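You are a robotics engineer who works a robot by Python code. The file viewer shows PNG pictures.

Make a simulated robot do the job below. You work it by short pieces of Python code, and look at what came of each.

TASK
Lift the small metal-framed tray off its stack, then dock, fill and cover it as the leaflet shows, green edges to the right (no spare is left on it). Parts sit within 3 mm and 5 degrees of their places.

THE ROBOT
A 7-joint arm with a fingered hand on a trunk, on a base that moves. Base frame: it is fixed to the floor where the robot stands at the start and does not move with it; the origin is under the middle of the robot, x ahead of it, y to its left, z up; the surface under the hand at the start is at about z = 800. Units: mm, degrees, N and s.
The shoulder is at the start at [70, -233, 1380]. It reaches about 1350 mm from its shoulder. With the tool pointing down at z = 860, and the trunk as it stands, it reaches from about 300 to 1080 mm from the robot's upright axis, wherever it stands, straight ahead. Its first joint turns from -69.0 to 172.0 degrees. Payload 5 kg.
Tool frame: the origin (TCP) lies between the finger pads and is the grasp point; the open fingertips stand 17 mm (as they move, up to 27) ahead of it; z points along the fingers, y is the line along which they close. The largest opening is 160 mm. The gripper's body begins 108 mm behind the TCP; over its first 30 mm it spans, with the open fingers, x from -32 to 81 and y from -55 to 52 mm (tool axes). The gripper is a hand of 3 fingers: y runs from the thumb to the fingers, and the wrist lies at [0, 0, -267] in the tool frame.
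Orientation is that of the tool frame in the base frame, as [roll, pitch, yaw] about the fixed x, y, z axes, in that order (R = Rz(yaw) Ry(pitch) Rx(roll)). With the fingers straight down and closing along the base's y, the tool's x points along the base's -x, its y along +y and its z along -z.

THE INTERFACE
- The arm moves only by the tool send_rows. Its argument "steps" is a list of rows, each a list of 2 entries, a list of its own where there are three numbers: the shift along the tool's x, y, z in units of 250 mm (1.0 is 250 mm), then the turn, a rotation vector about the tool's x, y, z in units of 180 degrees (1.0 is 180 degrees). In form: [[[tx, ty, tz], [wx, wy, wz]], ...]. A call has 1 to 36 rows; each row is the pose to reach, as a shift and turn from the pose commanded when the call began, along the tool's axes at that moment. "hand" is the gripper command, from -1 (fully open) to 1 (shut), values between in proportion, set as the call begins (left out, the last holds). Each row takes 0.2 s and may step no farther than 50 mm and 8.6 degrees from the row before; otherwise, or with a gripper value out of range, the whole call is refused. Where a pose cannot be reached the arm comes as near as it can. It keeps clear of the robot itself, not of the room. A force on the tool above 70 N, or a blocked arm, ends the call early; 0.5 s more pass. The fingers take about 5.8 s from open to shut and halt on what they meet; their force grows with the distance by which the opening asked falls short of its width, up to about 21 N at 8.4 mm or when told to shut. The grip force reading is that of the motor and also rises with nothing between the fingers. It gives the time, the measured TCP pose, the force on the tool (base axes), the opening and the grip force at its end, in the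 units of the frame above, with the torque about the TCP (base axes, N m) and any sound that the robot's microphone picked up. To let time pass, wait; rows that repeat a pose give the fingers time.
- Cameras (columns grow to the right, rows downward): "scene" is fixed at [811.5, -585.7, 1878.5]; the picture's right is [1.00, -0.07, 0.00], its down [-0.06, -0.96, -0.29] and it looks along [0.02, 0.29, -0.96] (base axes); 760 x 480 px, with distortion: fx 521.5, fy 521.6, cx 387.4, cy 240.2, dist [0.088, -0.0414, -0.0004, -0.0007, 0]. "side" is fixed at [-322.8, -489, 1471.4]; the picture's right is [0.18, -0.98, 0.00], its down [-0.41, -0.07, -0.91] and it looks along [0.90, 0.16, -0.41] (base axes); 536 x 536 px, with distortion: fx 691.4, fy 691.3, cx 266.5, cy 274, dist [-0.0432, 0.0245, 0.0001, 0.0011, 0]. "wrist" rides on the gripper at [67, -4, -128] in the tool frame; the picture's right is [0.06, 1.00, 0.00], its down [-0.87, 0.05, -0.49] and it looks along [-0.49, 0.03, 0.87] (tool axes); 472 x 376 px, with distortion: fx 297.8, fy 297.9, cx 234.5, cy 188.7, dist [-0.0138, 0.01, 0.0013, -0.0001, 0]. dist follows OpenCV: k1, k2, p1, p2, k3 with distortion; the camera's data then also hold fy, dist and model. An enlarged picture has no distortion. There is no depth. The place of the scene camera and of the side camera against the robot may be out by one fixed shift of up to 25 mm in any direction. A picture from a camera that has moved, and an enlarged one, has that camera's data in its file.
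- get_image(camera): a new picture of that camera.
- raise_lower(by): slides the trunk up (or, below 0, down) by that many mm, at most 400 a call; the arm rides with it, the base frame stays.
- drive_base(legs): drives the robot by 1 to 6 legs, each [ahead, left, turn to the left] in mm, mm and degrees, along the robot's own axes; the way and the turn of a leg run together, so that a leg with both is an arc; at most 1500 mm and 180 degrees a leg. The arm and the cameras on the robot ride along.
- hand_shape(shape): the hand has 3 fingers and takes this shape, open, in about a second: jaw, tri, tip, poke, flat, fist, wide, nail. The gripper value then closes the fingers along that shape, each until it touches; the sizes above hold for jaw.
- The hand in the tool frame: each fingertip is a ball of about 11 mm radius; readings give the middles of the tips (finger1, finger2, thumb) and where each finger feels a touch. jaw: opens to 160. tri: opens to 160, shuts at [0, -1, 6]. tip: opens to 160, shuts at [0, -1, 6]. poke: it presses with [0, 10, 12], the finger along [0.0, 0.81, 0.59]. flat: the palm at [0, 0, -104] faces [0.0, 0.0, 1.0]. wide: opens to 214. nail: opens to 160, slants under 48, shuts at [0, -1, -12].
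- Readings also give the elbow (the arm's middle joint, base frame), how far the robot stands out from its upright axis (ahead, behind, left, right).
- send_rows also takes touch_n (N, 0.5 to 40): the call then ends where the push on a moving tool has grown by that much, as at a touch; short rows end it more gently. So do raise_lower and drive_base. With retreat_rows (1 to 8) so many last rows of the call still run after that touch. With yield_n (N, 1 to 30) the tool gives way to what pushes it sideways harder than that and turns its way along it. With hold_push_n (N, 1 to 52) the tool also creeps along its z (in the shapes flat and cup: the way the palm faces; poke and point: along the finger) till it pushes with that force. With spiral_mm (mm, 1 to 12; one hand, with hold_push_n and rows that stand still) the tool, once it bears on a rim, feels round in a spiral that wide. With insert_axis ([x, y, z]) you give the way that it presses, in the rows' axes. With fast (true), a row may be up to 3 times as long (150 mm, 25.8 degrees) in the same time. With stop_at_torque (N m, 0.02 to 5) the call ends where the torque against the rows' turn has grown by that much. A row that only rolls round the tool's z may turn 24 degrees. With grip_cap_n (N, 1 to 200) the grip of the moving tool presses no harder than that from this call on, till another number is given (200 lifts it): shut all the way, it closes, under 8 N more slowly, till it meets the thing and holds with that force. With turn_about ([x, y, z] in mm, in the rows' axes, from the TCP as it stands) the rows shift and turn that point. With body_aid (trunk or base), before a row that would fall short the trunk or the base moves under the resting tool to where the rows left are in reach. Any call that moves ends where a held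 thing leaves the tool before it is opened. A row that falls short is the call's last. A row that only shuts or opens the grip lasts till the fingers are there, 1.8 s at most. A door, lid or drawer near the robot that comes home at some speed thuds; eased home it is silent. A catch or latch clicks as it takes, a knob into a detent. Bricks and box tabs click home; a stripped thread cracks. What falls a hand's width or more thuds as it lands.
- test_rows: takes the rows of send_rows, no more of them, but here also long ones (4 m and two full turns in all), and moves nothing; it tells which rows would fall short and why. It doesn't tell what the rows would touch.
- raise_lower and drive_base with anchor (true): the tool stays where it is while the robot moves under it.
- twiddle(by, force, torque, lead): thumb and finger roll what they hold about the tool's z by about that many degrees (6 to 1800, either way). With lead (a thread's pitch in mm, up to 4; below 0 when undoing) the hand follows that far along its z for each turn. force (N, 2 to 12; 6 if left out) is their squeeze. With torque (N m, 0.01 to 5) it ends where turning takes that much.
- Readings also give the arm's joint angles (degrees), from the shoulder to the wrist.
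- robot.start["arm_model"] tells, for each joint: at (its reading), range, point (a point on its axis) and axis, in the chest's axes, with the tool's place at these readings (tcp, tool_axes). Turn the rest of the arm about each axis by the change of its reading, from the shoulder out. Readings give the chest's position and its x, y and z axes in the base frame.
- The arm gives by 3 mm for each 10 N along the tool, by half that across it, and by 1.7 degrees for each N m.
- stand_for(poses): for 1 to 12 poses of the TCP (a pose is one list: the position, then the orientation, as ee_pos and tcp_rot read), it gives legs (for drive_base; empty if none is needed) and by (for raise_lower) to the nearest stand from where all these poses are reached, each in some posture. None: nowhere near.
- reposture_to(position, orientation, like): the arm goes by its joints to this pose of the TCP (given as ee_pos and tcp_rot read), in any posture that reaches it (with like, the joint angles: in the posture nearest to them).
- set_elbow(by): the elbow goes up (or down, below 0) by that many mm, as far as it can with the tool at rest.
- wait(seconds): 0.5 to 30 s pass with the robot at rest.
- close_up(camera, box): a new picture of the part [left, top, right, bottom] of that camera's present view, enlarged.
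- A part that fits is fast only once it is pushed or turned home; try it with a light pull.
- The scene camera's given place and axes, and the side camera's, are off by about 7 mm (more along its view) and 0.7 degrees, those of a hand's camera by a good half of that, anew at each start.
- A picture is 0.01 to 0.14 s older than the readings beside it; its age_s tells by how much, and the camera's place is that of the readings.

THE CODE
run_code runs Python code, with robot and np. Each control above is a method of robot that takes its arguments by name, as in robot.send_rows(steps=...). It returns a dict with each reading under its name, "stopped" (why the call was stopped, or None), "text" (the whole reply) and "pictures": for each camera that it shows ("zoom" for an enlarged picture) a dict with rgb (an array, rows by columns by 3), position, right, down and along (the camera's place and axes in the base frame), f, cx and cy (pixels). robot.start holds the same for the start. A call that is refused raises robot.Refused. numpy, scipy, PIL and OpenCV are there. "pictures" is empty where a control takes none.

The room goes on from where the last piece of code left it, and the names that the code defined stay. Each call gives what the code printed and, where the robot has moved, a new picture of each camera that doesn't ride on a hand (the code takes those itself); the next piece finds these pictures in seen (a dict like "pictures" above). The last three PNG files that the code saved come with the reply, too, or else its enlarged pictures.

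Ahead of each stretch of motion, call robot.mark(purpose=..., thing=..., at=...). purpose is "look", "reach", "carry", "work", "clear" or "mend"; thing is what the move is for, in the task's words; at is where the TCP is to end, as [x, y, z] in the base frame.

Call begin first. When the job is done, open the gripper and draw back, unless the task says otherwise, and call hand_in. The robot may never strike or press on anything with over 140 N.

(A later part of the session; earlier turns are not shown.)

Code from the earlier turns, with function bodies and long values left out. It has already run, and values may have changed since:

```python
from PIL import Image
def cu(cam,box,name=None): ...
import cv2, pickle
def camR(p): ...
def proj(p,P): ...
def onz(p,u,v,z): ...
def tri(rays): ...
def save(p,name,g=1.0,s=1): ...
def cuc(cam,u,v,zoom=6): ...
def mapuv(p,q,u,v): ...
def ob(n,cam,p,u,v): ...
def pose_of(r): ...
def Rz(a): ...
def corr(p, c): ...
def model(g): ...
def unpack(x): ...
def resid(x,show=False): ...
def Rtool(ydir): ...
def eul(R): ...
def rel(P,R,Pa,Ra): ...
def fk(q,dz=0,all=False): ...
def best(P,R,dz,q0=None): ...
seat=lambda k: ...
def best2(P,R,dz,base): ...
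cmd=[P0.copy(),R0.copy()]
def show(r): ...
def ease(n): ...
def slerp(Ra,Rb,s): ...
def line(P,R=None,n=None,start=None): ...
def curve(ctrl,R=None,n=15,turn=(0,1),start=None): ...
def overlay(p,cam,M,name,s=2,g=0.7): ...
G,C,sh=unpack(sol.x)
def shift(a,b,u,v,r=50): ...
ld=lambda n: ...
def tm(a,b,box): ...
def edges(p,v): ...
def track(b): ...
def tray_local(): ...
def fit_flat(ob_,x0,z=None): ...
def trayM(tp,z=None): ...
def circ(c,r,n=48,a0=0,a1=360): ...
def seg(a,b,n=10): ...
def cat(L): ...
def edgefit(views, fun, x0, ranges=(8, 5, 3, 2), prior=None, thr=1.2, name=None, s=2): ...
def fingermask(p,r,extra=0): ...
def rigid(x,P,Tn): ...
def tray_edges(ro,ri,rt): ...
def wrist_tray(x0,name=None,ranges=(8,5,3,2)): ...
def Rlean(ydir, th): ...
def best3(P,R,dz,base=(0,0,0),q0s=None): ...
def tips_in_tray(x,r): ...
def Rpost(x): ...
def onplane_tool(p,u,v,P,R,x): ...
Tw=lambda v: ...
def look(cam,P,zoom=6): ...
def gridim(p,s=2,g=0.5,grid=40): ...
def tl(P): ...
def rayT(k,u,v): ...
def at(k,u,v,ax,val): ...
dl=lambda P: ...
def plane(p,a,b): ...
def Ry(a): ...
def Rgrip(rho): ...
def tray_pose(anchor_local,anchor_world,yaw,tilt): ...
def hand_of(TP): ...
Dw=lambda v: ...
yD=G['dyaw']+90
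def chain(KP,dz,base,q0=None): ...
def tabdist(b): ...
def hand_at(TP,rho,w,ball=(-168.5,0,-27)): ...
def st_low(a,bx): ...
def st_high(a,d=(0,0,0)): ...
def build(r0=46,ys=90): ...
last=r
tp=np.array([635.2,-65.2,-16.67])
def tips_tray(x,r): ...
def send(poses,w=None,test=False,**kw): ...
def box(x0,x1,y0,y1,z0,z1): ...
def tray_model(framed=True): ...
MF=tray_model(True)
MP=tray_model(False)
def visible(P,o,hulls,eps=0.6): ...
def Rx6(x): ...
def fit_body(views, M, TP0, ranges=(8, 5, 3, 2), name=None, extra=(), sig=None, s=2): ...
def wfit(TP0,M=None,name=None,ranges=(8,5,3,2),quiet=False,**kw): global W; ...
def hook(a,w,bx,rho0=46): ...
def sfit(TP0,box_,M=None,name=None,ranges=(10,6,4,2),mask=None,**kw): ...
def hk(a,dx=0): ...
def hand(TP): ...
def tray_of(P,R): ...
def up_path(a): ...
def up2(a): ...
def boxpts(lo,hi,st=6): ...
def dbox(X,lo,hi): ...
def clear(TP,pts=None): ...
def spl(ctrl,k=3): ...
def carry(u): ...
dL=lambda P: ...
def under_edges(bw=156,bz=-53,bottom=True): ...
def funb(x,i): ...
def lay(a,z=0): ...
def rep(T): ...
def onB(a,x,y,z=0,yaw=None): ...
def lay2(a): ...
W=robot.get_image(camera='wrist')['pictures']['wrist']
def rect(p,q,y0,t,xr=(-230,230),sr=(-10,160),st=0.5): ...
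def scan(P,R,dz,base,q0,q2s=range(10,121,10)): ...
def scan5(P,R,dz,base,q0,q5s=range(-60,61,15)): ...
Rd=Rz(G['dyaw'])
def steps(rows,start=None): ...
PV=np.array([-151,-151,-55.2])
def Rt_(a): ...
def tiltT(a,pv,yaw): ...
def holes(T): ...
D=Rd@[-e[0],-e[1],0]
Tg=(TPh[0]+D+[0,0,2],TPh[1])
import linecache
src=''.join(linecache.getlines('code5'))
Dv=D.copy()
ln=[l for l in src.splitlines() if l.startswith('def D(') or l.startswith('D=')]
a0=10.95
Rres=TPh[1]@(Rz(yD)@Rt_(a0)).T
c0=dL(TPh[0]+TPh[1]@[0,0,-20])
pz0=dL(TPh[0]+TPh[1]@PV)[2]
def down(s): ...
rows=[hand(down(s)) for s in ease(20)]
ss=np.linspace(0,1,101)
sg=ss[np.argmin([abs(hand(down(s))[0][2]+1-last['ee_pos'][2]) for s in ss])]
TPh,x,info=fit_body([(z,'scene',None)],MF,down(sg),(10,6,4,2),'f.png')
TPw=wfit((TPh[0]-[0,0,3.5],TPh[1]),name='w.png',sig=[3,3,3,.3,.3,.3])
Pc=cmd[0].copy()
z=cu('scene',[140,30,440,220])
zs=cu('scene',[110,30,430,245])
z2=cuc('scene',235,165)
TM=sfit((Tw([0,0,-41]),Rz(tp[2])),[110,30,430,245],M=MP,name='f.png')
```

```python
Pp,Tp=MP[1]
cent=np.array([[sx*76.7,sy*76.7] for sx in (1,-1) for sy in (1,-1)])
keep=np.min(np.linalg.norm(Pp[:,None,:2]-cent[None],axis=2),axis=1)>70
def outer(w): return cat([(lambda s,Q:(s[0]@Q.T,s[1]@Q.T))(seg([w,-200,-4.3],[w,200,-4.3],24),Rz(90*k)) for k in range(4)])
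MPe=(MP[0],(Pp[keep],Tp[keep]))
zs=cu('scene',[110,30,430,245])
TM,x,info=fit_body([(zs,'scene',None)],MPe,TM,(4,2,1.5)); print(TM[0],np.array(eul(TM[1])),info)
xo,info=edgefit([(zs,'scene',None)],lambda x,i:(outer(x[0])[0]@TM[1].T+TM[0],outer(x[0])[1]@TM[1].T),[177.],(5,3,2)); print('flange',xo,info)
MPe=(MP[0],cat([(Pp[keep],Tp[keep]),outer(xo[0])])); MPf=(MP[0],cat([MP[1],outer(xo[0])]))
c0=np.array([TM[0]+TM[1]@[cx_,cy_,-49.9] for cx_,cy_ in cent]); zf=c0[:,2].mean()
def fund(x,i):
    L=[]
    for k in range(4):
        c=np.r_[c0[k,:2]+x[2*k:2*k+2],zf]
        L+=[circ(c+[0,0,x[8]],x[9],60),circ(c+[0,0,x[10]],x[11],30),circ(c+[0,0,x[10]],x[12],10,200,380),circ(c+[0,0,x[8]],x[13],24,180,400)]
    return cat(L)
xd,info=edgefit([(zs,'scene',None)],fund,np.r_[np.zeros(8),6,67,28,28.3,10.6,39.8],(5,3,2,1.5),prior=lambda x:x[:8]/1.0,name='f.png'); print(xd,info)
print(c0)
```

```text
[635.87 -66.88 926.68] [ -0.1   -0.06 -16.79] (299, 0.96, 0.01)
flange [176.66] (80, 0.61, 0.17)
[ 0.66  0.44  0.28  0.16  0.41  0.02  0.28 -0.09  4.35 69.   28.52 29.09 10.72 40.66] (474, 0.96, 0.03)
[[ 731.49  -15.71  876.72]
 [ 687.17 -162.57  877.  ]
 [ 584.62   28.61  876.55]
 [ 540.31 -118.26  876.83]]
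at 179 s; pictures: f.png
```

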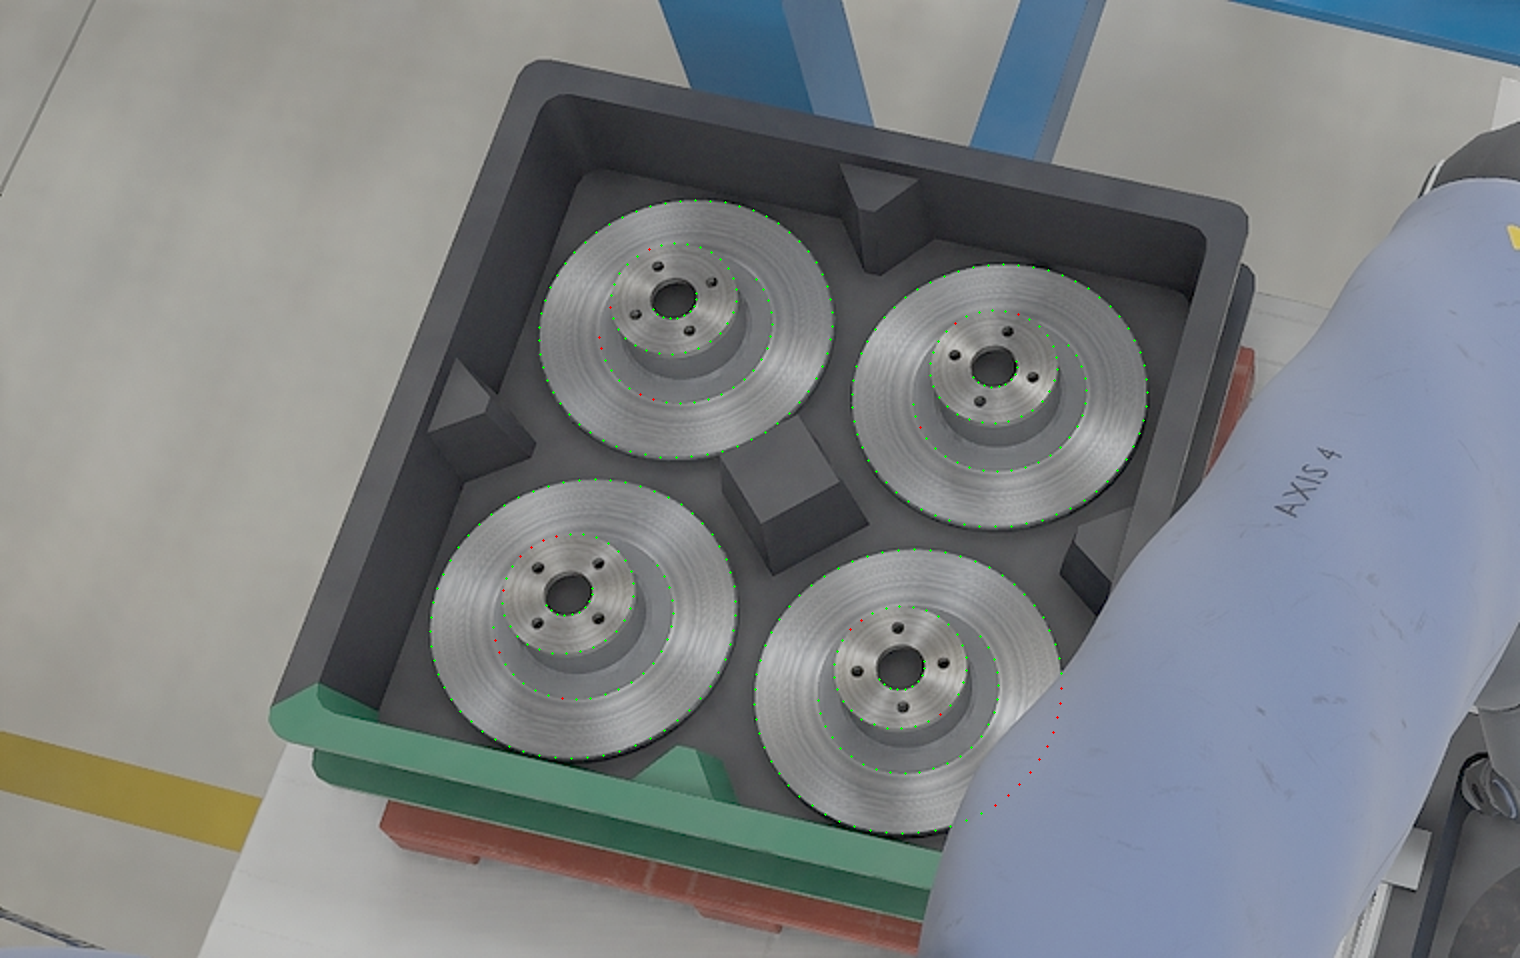

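```python
z2=cuc('scene',612,140); save(z2,'o.png',0.9,2)
q2=corr(z2,C['scene']); a=rect(z2,q2,215,30,(60,210),(125,255),0.125); Image.fromarray(a).save('o2.png')
z=cu('scene',[330,160,710,400])
TD,x,info=fit_body([(z,'scene',None)],MF,TPh,(4,2,1.5)); print(x,info); holes(TD); print(dL(TD[0]))
```

```text
[ 0.25 -0.35 -0.38 -0.04 -0.12 -0.07] (907, 0.98, 0.01)
   hole-pin NE [ 0.43 -0.17 34.84] SW [-0.33  0.59 35.93] pivot [ 150.72 -151.16    0.37] tilt -0.05 roll 0.12 yaw -0.11
[ 0.07  0.25 55.38]
at 179 s; pictures: o.png, o2.png
```

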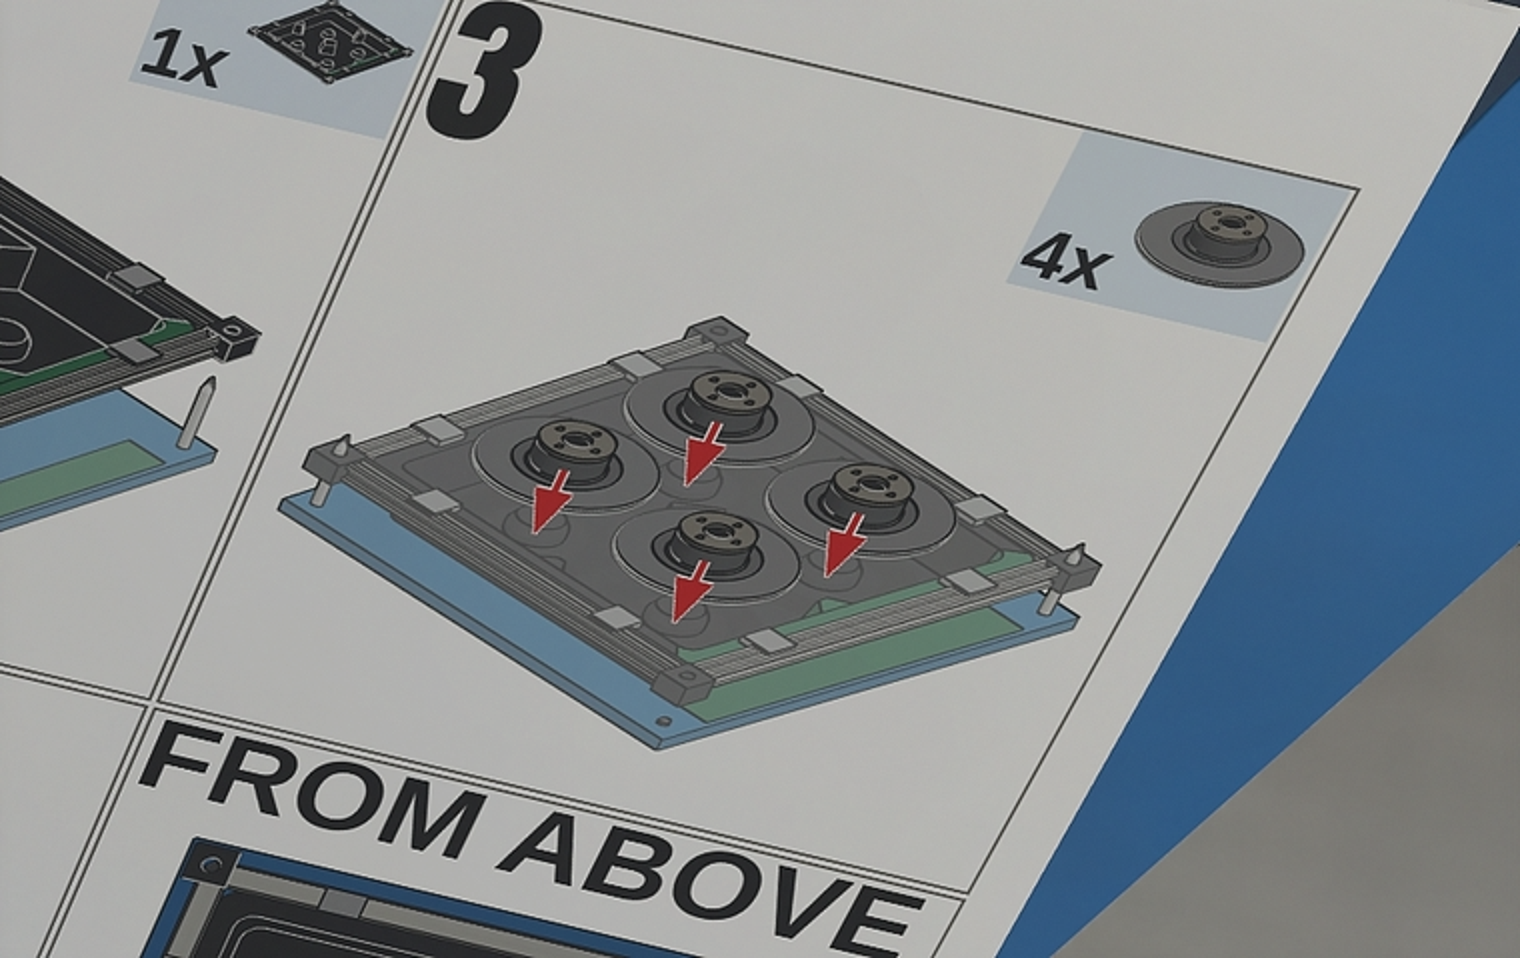

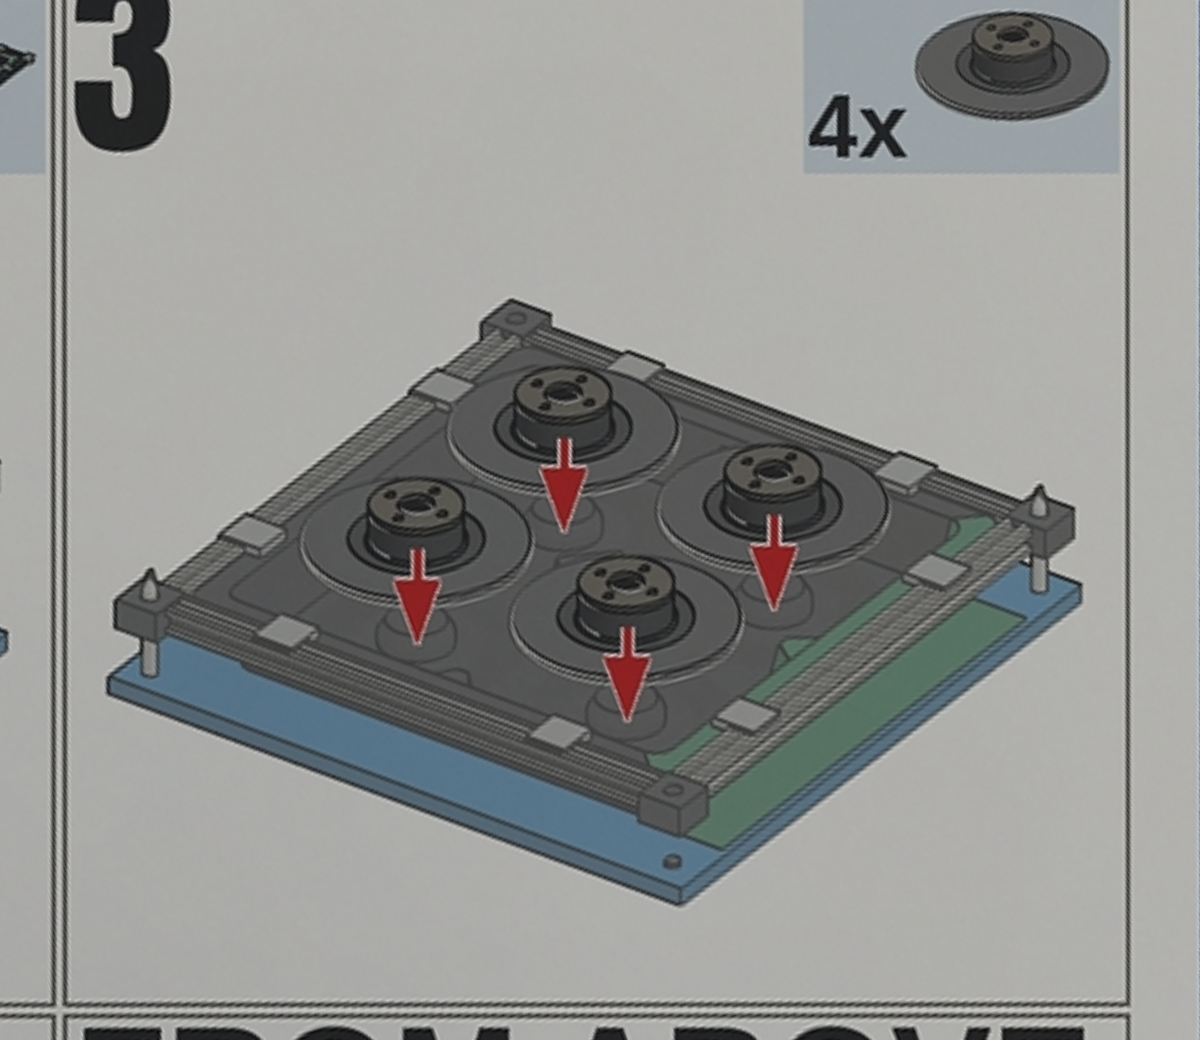

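```python
qs=corr(zs,C['scene'])
hp={'NE':[(1008,331),(1033,377),(980,401),(955,355)],'SE':[(898,628),(944,663),(903,707),(857,671)],'NW':[(658,267),(712,282),(689,331),(636,315)],'SW':[(538,568),(598,563),(598,619),(537,623)]}
DISC={}
for k,nm in enumerate(['NE','SE','NW','SW']):
    Pk=np.array([onz(qs,u/2-.5,v/2-.5,zf+28.5) for u,v in hp[nm]]); c=Pk.mean(0); d=Pk-c
    ang=np.degrees(np.angle(np.sum((d[:,0]+1j*d[:,1])**4))/4)
    turn=(G['dyaw']-ang+45)%90-45
    DISC[nm]=dict(c=np.r_[c0[k,:2]+xd[2*k:2*k+2],zf],ang=ang,turn=turn,seat=Dw([cent[k][0],cent[k][1],5.4]))
    print(nm,c,np.linalg.norm(d,axis=1).mean().round(2),round(ang,1),'turn',round(turn,1))
Pc=cmd[0].copy()
Ph=DISC['SE']['c']+[0,0,25+40-4]
rows=curve([Pc+[0,0,60],Pc+[-50,0,135],Ph+[0,0,50],Ph],R=Rtool(125),n=17)
print(steps(rows))
def tipclear(rows,w):
    for p,R in rows:
        X=np.array([p+R@t for t in ([15,w/2+11,6],[-15,w/2+11,6],[0,-w/2-11,6],[-15,w/2+30,-12])])
        Xs=(X-TM[0])@TM[1]; Xd=(X-Dw([0,0,0]))@Rd; q=Xd[:,1:]-[215,0]; u=np.array([.5,.866]); Xl=np.c_[Xd[:,0],q@u,q@[u[1],-u[0]]]
        print(p.round(0),round(dbox(Xs,[-178,-178,-120],[178,178,-4.3])-12),round(dbox(Xl,[-211,0,0],[211,300,6])-11),round(dbox(Xd,[-207,-207,0],[207,207,57])-12))
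tipclear(rows,64)
```

```text
NE [732.16 -14.92 905.28] 18.99 -20.9 turn 2.7
SE [ 687.47 -162.28  905.28] 19.04 2.5 turn -20.7
NW [585.07  28.62 905.28] 18.94 23.6 turn -41.8
SW [ 540.36 -118.16  905.28] 19.03 -43.7 turn 25.5
(17, np.float64(31.1), np.float64(0.74))
[ 927. -175.  860.] 79 3 -12
[ 927. -175.  870.] 79 8 -12
[ 925. -175.  886.] 78 16 -2
[ 922. -175.  906.] 74 28 18
[ 915. -175.  929.] 67 43 41
[ 903. -175.  953.] 60 60 65
[ 881. -174.  973.] 53 80 85
[ 853. -173.  984.] 47 104 96
[ 822. -171.  989.] 48 129 107
[ 792. -169.  990.] 49 155 121
[ 763. -167.  989.] 48 181 136
[ 736. -166.  985.] 44 204 151
[ 713. -164.  977.] 36 218 163
[ 697. -163.  965.] 24 226 170
[ 689. -163.  951.] 10 226 170
[ 688. -162.  941.] 1 224 168
[ 687. -162.  938.] -3 223 166
at 179 s; pictures: none, as the robot has not moved
```

```python
def disc_edges(ang=None,dg=None):
    g=DG if dg is None else dg
    L=[circ([0,0,g[0]],g[1],90),circ([0,0,g[2]],g[3],48),circ([0,0,g[2]],g[4],24),circ([0,0,g[0]],g[5],48)]
    if ang is not None: L+=[circ([19*np.cos(np.radians(ang+90*k)),19*np.sin(np.radians(ang+90*k)),g[2]],2.8,8) for k in range(4)]
    return cat(L)
DG=[4.6,68.8,28.5,29.1,10.72,40.66]
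def wget():
    global W
    W=robot.get_image(camera='wrist')['pictures']['wrist']; return W
nm='SE'; d=DISC[nm]
Ph=d['c']+[0,0,25+40-4]
rows=curve([Pc+[0,0,60],Pc+[-50,0,135],Ph+[0,0,40],Ph],R=Rtool(117.5-d['turn']/2),n=17,turn=(0.2,1))
robot.mark(purpose='reach',thing='brake disc',at=[float(x) for x in d['c']+[0,0,25]])
r=send(rows[:],w=None)
wget(); save(W,'w0.png',1,2)
msk=fingermask(W,last)
def fdisc(x,i):
    p,t=disc_edges(d['ang']+x[3]); return p+d['c']+x[:3],t
xq,info=edgefit([(W,'wrist',msk)],fdisc,[0,0,-2,0],(10,6,4,2),name='w.png'); print(xq,info)
def fdisc2(x,i):
    p,t=disc_edges(d['ang']+x[3],[x[4],68.8,28.5,x[5],x[6],x[7]]); return p+d['c']+x[:3],t
print(edgefit([(W,'wrist',msk)],fdisc2,np.r_[xq,4.6,29.1,10.72,40.66],(4,3,2)))
TMw=wfit(TM,M=MPe,name='f.png',sig=[3,3,3,.3,.3,.3])
```

```text
t 182.7 stop None | pos [ 686.6 -162.6  938.4] rot [-180.0, 0.4, -142.4] ydir 127.6 | F [0.9, 0.5, 0.3] M [-0.04, -0.01, -0.01] | w 64.0 gf 0.1
   cmd [ 687.45 -162.4   937.78] tips [[15.3, 43.6, 6.2], [-14.6, 42.3, 6.3], [-0.1, -44.8, 5.7]] q [78.2, 49.8, -103.5, 109.8, -71.1, -15.2, 58.5] chest z 1532.6
    {"joints allow a turn about the tool's z of": [110.0, -240.0]}
[ 0.11 -0.08  0.17  0.54] (196, 0.96, 0.24)
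(array([ 0.14, -0.05, -0.09,  0.33,  4.92, 29.18, 10.68, 40.7 ]), (194, 0.96, 0.23))
   body [635.58 -66.5  925.76] change [-0.29  0.37 -0.92  0.19  0.01  0.11] (108, 0.94, 0.16)
   tips in tray [[32.2, -64.3, 6.4], [50.7, -40.8, 6.5], [112.9, -103.4, 7.1]] touch [] rho 0.2 tool x [-0.58 -0.81 -0.01]
at 183 s; pictures: scene, side, w0.png, w.png, f.png
```

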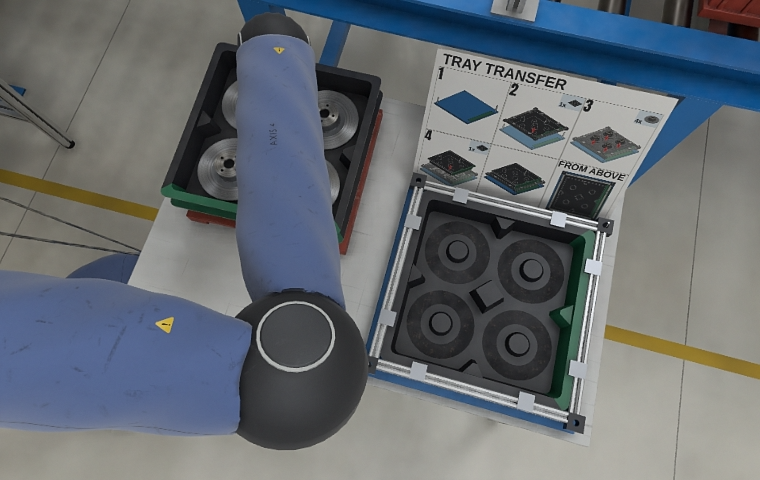

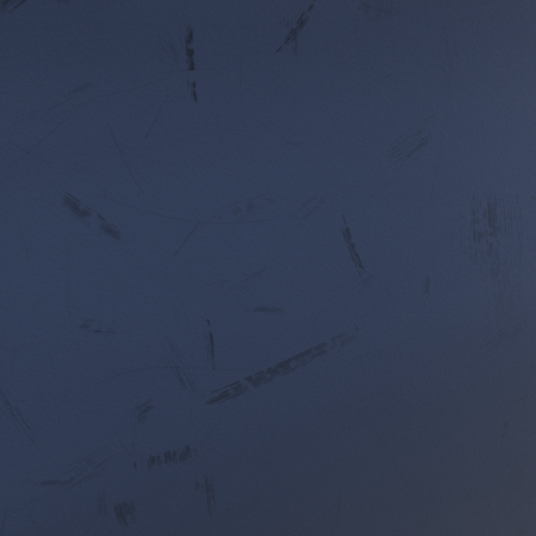

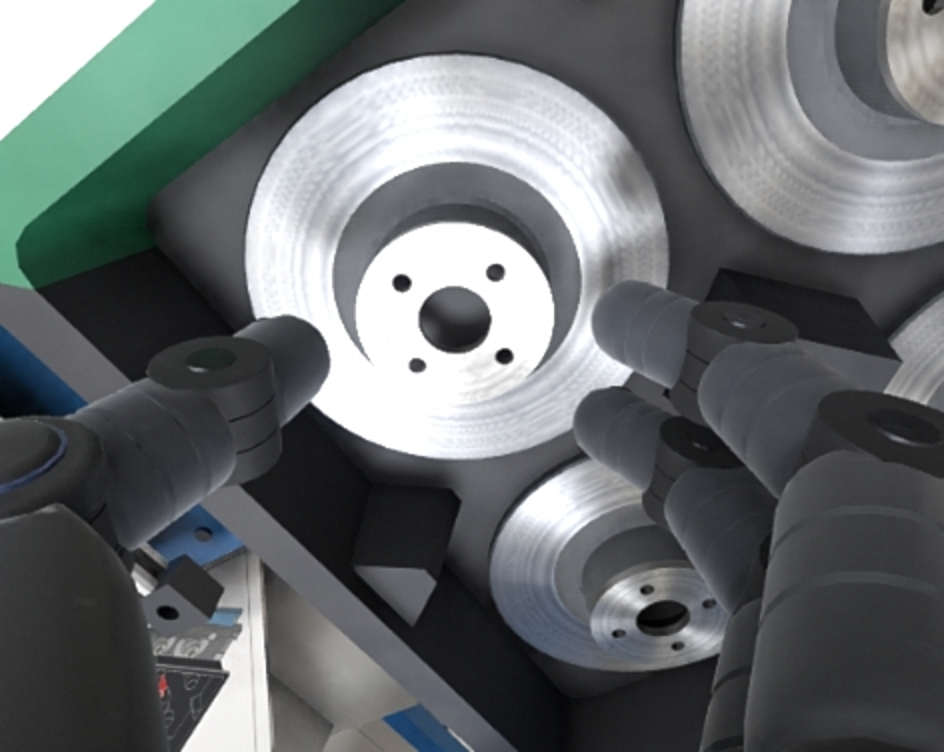

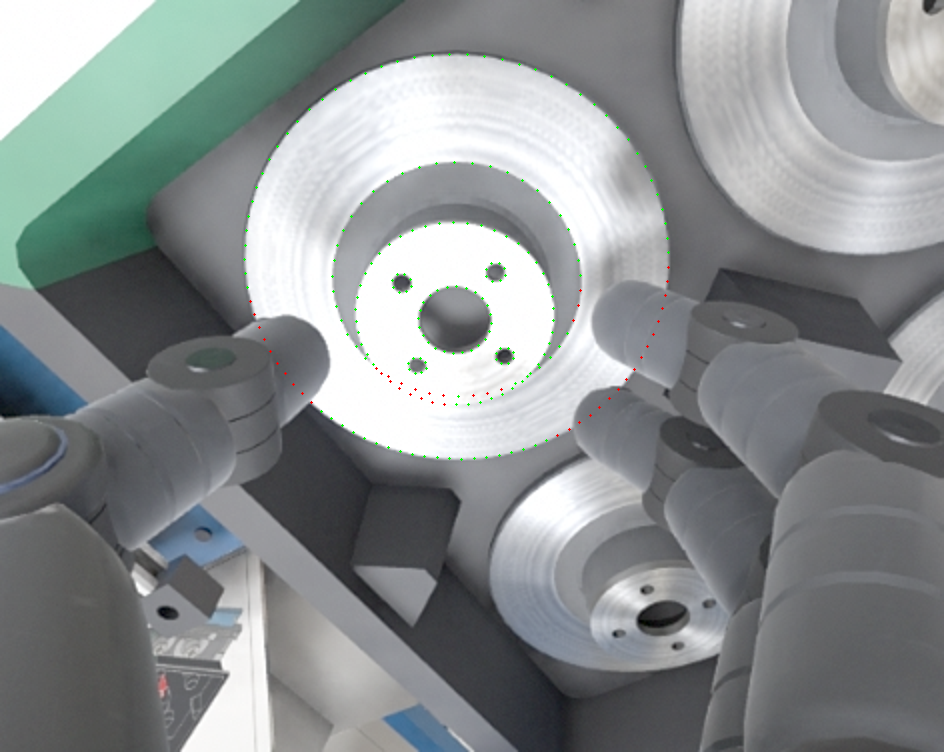

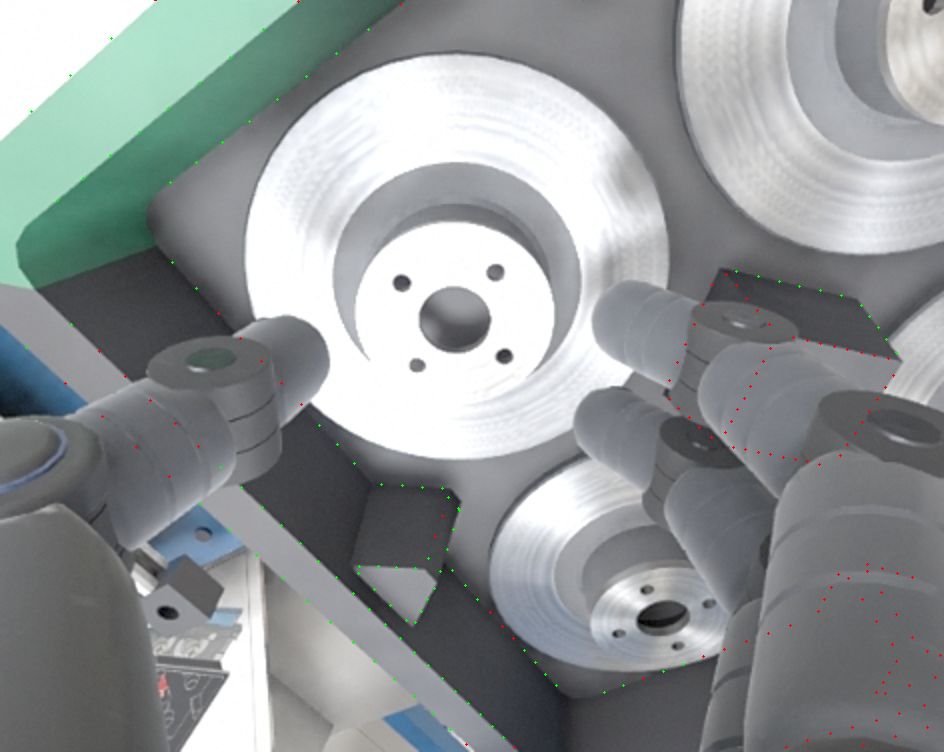

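```python
DG=[4.9,68.8,28.5,29.15,10.7,40.7]
def dfit(c,ang,name='w.png',ranges=(10,6,4,2)):
    wget(); p0,t0=None,None
    def f(x,i):
        p,t=disc_edges(ang+x[3]); return p+c+x[:3],t
    x,info=edgefit([(W,'wrist',fingermask(W,last))],f,[0,0,0,0],ranges,name=name)
    P,R=pose_of(last); cc=c+x[:3]
    print('   disc',cc,'change',x,info,'in tool',R.T@(cc-P)); return cc,ang+x[3]
def grip_disc(d,c,w=72):
    P,R=pose_of(last)
    tgt=c+[0,0,25]-R[:,1]*0.8
    r=send(line(cmd[0]+(tgt-P),n=6),w=w)
    if r['stopped']: return r
    dfit(c,d['ang'],None)
    return send([tuple(cmd)]*2,w=0)
c=d['c']+xq[:3]
r=grip_disc(d,c)
c1,a1=dfit(c,d['ang'],'w0.png')
robot.mark(purpose='carry',thing='brake disc',at=[float(x) for x in d['seat']+[0,0,25]])
r=send(line(cmd[0]+[0,0,14],n=4))
c2,a2=dfit(c1+[0,0,10],a1)
```

```text
t 184.1 stop None | pos [ 689.2 -162.7  902.8] rot [-180.0, 0.3, -142.4] ydir 127.6 | F [-0.2, 0.6, 0.1] M [-0.01, 0.01, 0.0] | w 71.4 gf 0.1
   cmd [ 688.9  -162.92  901.32] tips [[14.7, 46.0, 6.9], [-15.3, 45.8, 7.6], [0.2, -47.4, 4.9]] q [76.2, 49.0, -105.0, 107.3, -68.0, -16.6, 56.5] chest z 1531.3
    {"joints allow a turn about the tool's z of": [120.0, -230.0]}
   disc [ 687.35 -162.31  878.11] change [-0.2   0.18  1.16  0.37] (177, 0.97, 0.25) in tool [ 1.35  1.43 24.68]
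t 185.7 stop None | pos [ 689.6 -163.   902.3] rot [179.9, 0.4, -142.4] ydir 127.6 | F [-1.2, -0.6, -0.5] M [0.03, 0.04, -0.04] | w 48.9 gf 20.5
   cmd [ 688.9  -162.92  901.32] tips [[15.0, 34.5, 6.3], [-14.9, 33.0, 5.6], [-0.5, -37.4, 3.7]] q [76.1, 49.0, -105.0, 107.3, -67.9, -16.6, 56.4] chest z 1531.3
    {'mean force': [0.07, -0.11, 0.06], 'touch': [[12.8, 27.1, 5.6], [-12.1, 26.9, 6.0], [0.3, -29.0, 3.7]], "joints allow a turn about the tool's z of": [120.0, -230.0]}
   disc [ 687.17 -163.52  876.08] change [-0.39 -1.04 -0.87  0.53] (155, 0.96, 0.23) in tool [ 2.43  1.02 26.21]
t 186.8 stop None | pos [ 688.3 -162.2  917.6] rot [179.9, 0.4, -142.4] ydir 127.6 | F [-0.5, 0.2, -6.7] M [0.02, 0.01, 0.0] | w 48.7 gf 20.5
   cmd [ 688.9  -162.92  915.32] tips [[15.0, 34.5, 6.3], [-14.9, 33.0, 5.6], [-0.5, -37.4, 3.7]] q [77.0, 49.3, -104.4, 108.4, -69.2, -16.1, 57.4] chest z 1531.2
    {'touch': [[12.9, 26.8, 6.2], [-11.9, 25.8, 5.7], [0.3, -27.7, 5.0]], "joints allow a turn about the tool's z of": [120.0, -240.0]}
   disc [ 685.83 -161.95  890.72] change [-1.34  1.57  4.64 -0.17] (152, 0.95, 0.21) in tool [ 1.99  1.66 26.87]
at 187 s; pictures: scene, side, w0.png, w.png
```

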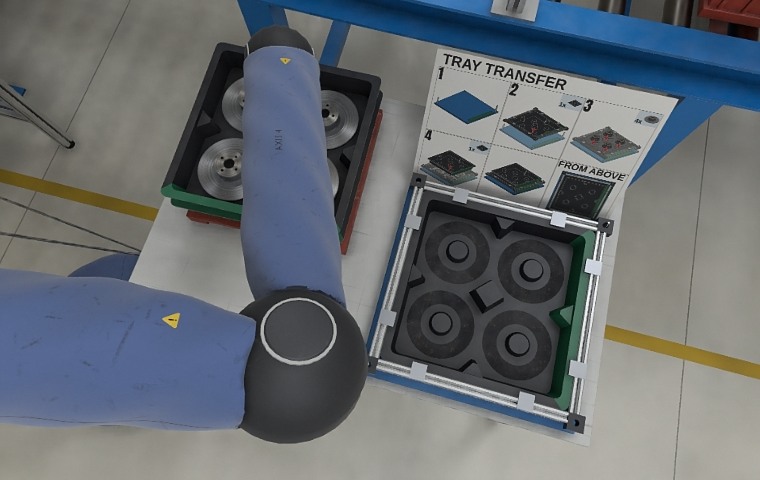

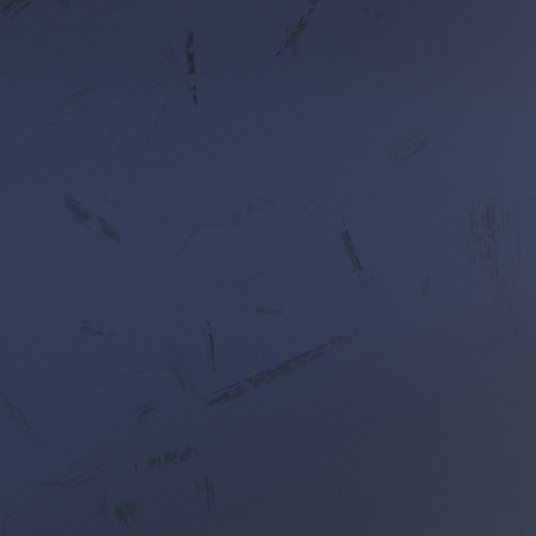

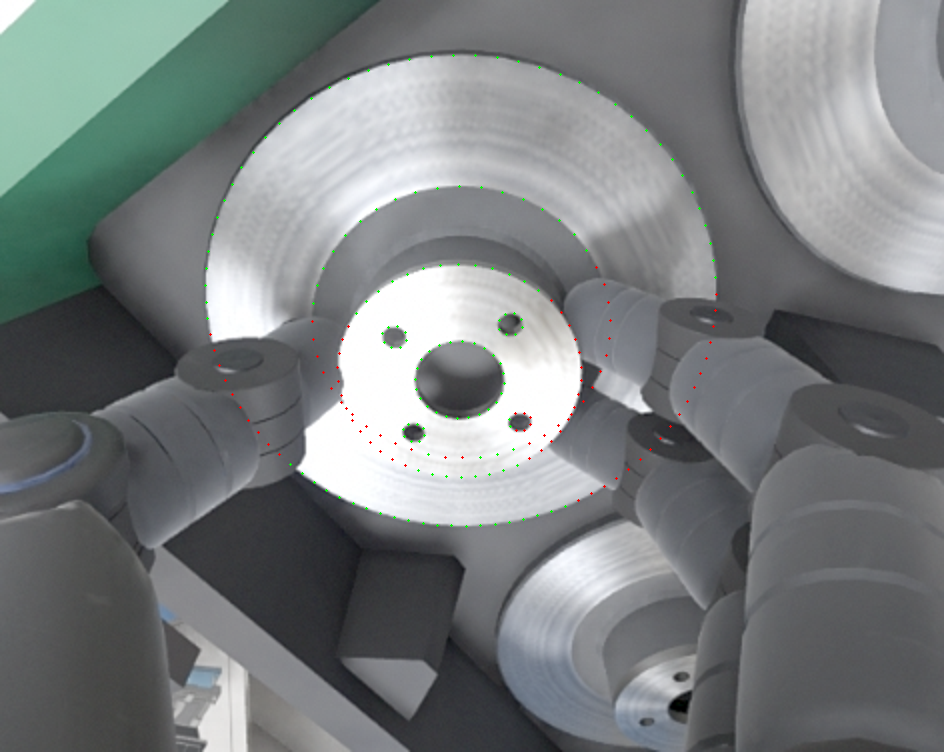

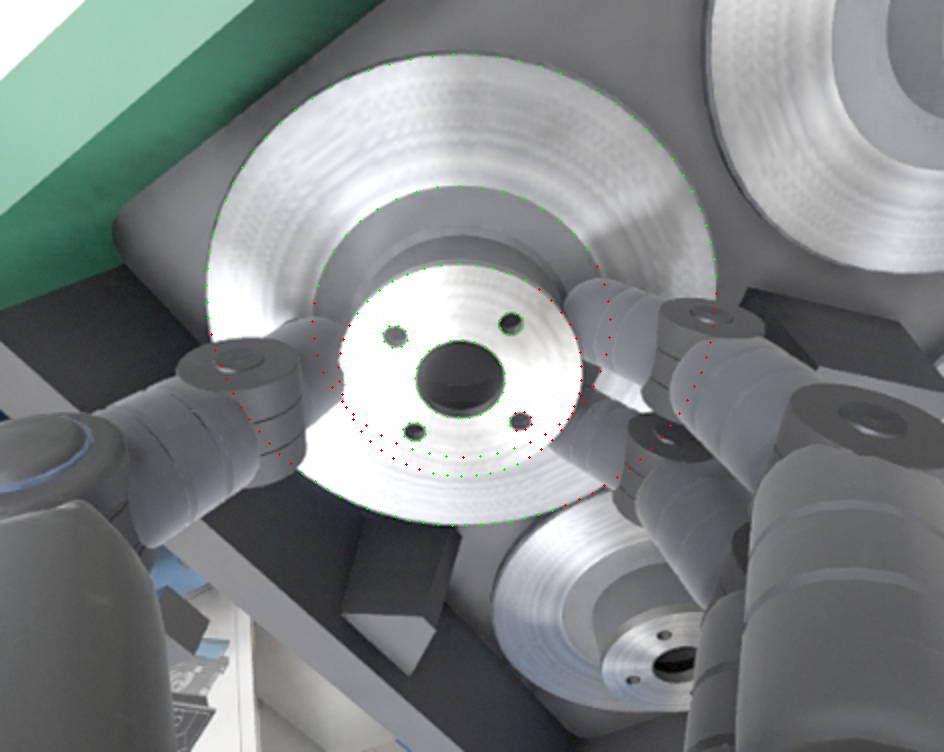

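```python
def discclear(rows,cT):
    out=[]
    for p,R in rows:
        c=p+R@cT; X=circ(c,69,72)[0]; X=np.vstack([X,c[None]])
        Xs=(X-TM[0])@TM[1]; Xd=(X-Dw([0,0,0]))@Rd; q=Xd[:,1:]-[215,0]; u=np.array([.5,.866]); Xl=np.c_[Xd[:,0],q@u,q@[u[1],-u[0]]]
        def rim(X,top,outw):
            m=np.abs(X[:,:2]).max(1); inner=160.5+np.minimum(0,X[:,2]-top)*0.162
            d1=np.hypot(np.maximum(0,np.maximum(inner-m,m-outw)),np.maximum(0,X[:,2]-top)).min()
            d2=np.hypot(np.maximum(0,(np.abs(X[:,0])+np.abs(X[:,1]))*.7071-22),np.maximum(0,X[:,2]-(top-8))).min()
            return min(d1,d2)
        out.append([rim(Xs,-4.3,178),dbox(Xl,[-211,0,0],[211,300,6]),rim(Xd,57,207)])
    return np.array(out).round(0)
def carry_rows(d,c,ang,hover,n=24,via=None):
    P,R=pose_of(last); cT=R.T@(c-P)
    turn=(G['dyaw']-ang+45)%90-45; Rn=Rz(turn)@cmd[1]
    Pe=d['seat']+[0,0,hover]-Rn@cT+DOFF; Pc=cmd[0].copy(); zt=TM[0][2]+27+28
    dirv=(Pe-Pc)*[1,1,0]; dirv/=np.linalg.norm(dirv)
    ctrl=[np.r_[Pc[:2],zt-25],np.r_[(Pc+dirv*12)[:2],zt+3],np.r_[(Pc+dirv*130)[:2],zt+3]]+([] if via is None else [np.r_[via[:2],zt]])+[np.r_[(Pe-dirv*110)[:2],zt-3],np.r_[Pe[:2],d['seat'][2]+27+85],np.r_[Pe[:2],d['seat'][2]+27+62],Pe]
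    rows=curve(ctrl,R=Rn,n=n,turn=(0.2,0.8)); return rows,cT
DOFF=np.zeros(3)
rows,cT=carry_rows(d,c2,a2,56)
print(steps(rows)); print(discclear(rows,cT).T)
def hoverfit(d,cT,ang):
    P,R=pose_of(last); c,a=dfit(P+R@cT,ang,None,(6,4,2))
    m=fingermask(W,last).copy(); q=corr(W,C['wrist'])
    mm=np.ones(m.shape,np.uint8)
    for cc in [c]+PLACED:
        X=np.vstack([circ(cc,72,60)[0],circ(cc+[0,0,6],72,60)[0],circ(cc+[0,0,29],32,30)[0]]); Xc=(X-q['position'])@camR(q); X=X[np.abs(Xc[:,:2]).max(1)<1.3*Xc[:,2]]
        if len(X)>3: cv2.fillConvexPoly(mm,cv2.convexHull(proj(q,X).astype(np.int32)),0)
    T,x,info=fit_body([(W,'wrist',m&(mm>0))],MF,(TD[0]-[0,0,2.5],TD[1]),(8,5,3,2),'w.png',sig=[4,4,4,.3,.3,.3])
    sl=TD[1].T@(d['seat']-TD[0]); sl=np.r_[np.sign(sl[:2])*76.7,-49.9]
    e=T[0]+T[1]@sl-c; print('   tray change',x,info,'seat-disc',e,'yaw err',round((eul(T[1])[2]-a+45)%90-45,2)); return e
PLACED=[]
if discclear(rows,cT).min()>=7:
    r=send(rows)
    e=hoverfit(d,cT,G['dyaw'])
```

```text
(24, np.float64(38.0), np.float64(2.18))
[[  9.  11.  13.  17.  29.  34.  35.  35.  34.  34.  42.  68. 100. 133. 165. 196. 225. 251. 274. 293. 307. 310. 310. 310.]
 [169. 171. 175. 180. 179. 170. 162. 155. 154. 157. 166. 178. 189. 200. 210. 219. 226. 232. 234. 236. 237. 234. 232. 231.]
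 [135. 137. 140. 146. 145. 129. 111.  95.  88.  87.  86.  86.  85.  83.  82.  84.  78.  70.  59.  46.  34.  22.  17.  15.]]
t 192.0 stop None | pos [1089.1 -499.3  904. ] rot [179.8, 0.3, -163.3] ydir 106.7 | F [-0.1, 0.4, -8.1] M [0.01, 0.04, -0.01] | w 48.7 gf 20.4
   cmd [1090.71 -498.34  901.  ] tips [[15.0, 34.5, 6.3], [-14.5, 33.6, 7.5], [-0.5, -37.4, 3.7]] q [76.5, 59.9, -104.9, 54.9, -63.5, 8.9, 19.2] chest z 1532.1
    {'touch': [[12.5, 27.5, 6.1], [-11.8, 25.8, 5.5], [0.4, -27.8, 5.1]], "joints allow a turn about the tool's z of": [170.0, -210.0]}
   disc [1087.89 -498.84  877.34] change [ 1.07 -0.69  0.22  0.19] (157, 0.94, 0.24) in tool [ 1.17  0.69 26.65]
   tray change [ 1.39  0.14  0.56  0.44 -0.13  0.12] (140, 0.98, 0.21) seat-disc [  2.01   2.17 -61.59] yaw err -0.18
at 192 s; pictures: scene, side, w.png
```

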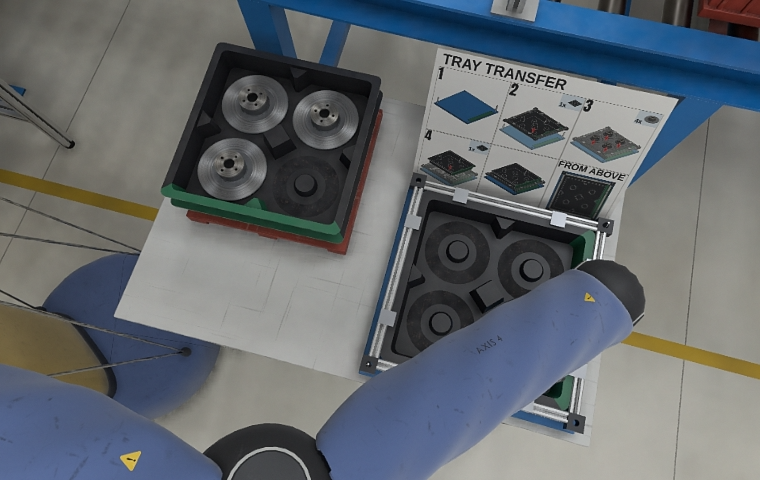

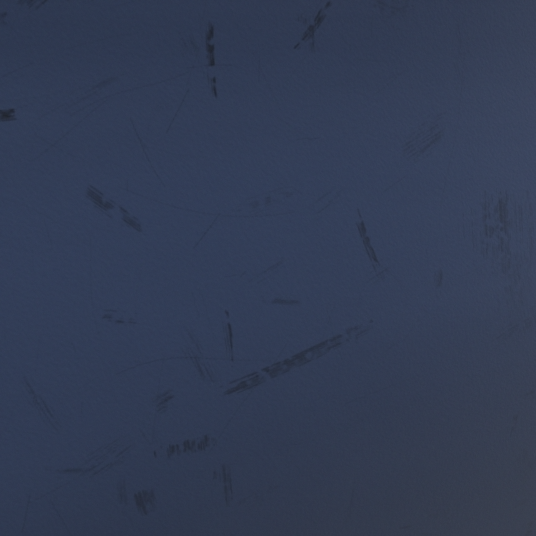

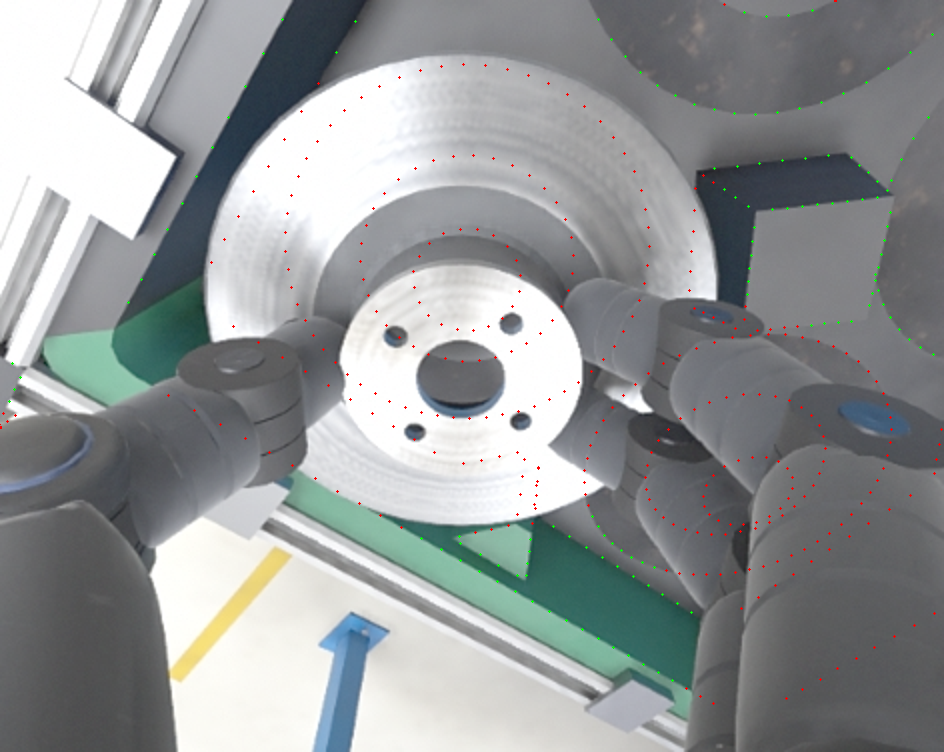

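```python
def lower_disc(e):
    Pc=cmd[0].copy(); L=-e[2]+4; n=int(np.ceil((L-10)/5))
    zz=np.r_[np.linspace(0,L-10,n+1)[1:],L-7,L-4.5,L-3,L-1.5,L]
    rows=[(Pc+np.r_[e[:2]*min(1,z_/15),-z_],cmd[1]) for z_ in zz]
    return send(rows,touch_n=6)
r=lower_disc(e)
e2=hoverfit(d,cT,G['dyaw'])
```

```text
t 195.6 stop stopped in row 16: the force on the tool changed by as much as was asked; the commanded pose now lies on the row's line, as far along as the tool got | pos [1092.3 -498.   842.7] rot [179.8, 0.3, -163.4] ydir 106.6 | F [0.9, -1.1, -6.3] M [0.03, -0.02, -0.04] | w 48.7 gf 20.9
   cmd [1092.3 -498.   842.7] tips [[15.0, 34.5, 6.3], [-14.5, 33.6, 7.5], [0.7, -37.5, 5.1]] q [71.7, 55.8, -106.0, 48.4, -58.7, 11.8, 18.5] chest z 1532.7
    {'touch': [[12.6, 27.4, 5.8], [-11.3, 25.9, 6.5], [-0.2, -28.3, 4.9]], "joints allow a turn about the tool's z of": [170.0, -210.0], 'stopped in row 16': "the force on the tool changed by as much as was asked; the commanded pose now lies on the row's line, as far along as the tool got"}
   disc [1090.81 -497.82  816.43] change [ 0.78 -0.97  0.61  0.4 ] (162, 0.95, 0.23) in tool [ 1.51  0.51 26.26]
   tray change [ 1.47 -1.48 -0.29  0.18 -0.15  0.02] (111, 1.0, 0.22) seat-disc [-0.97 -0.77 -1.08] yaw err -0.49
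at 196 s; pictures: scene, side, w.png
```

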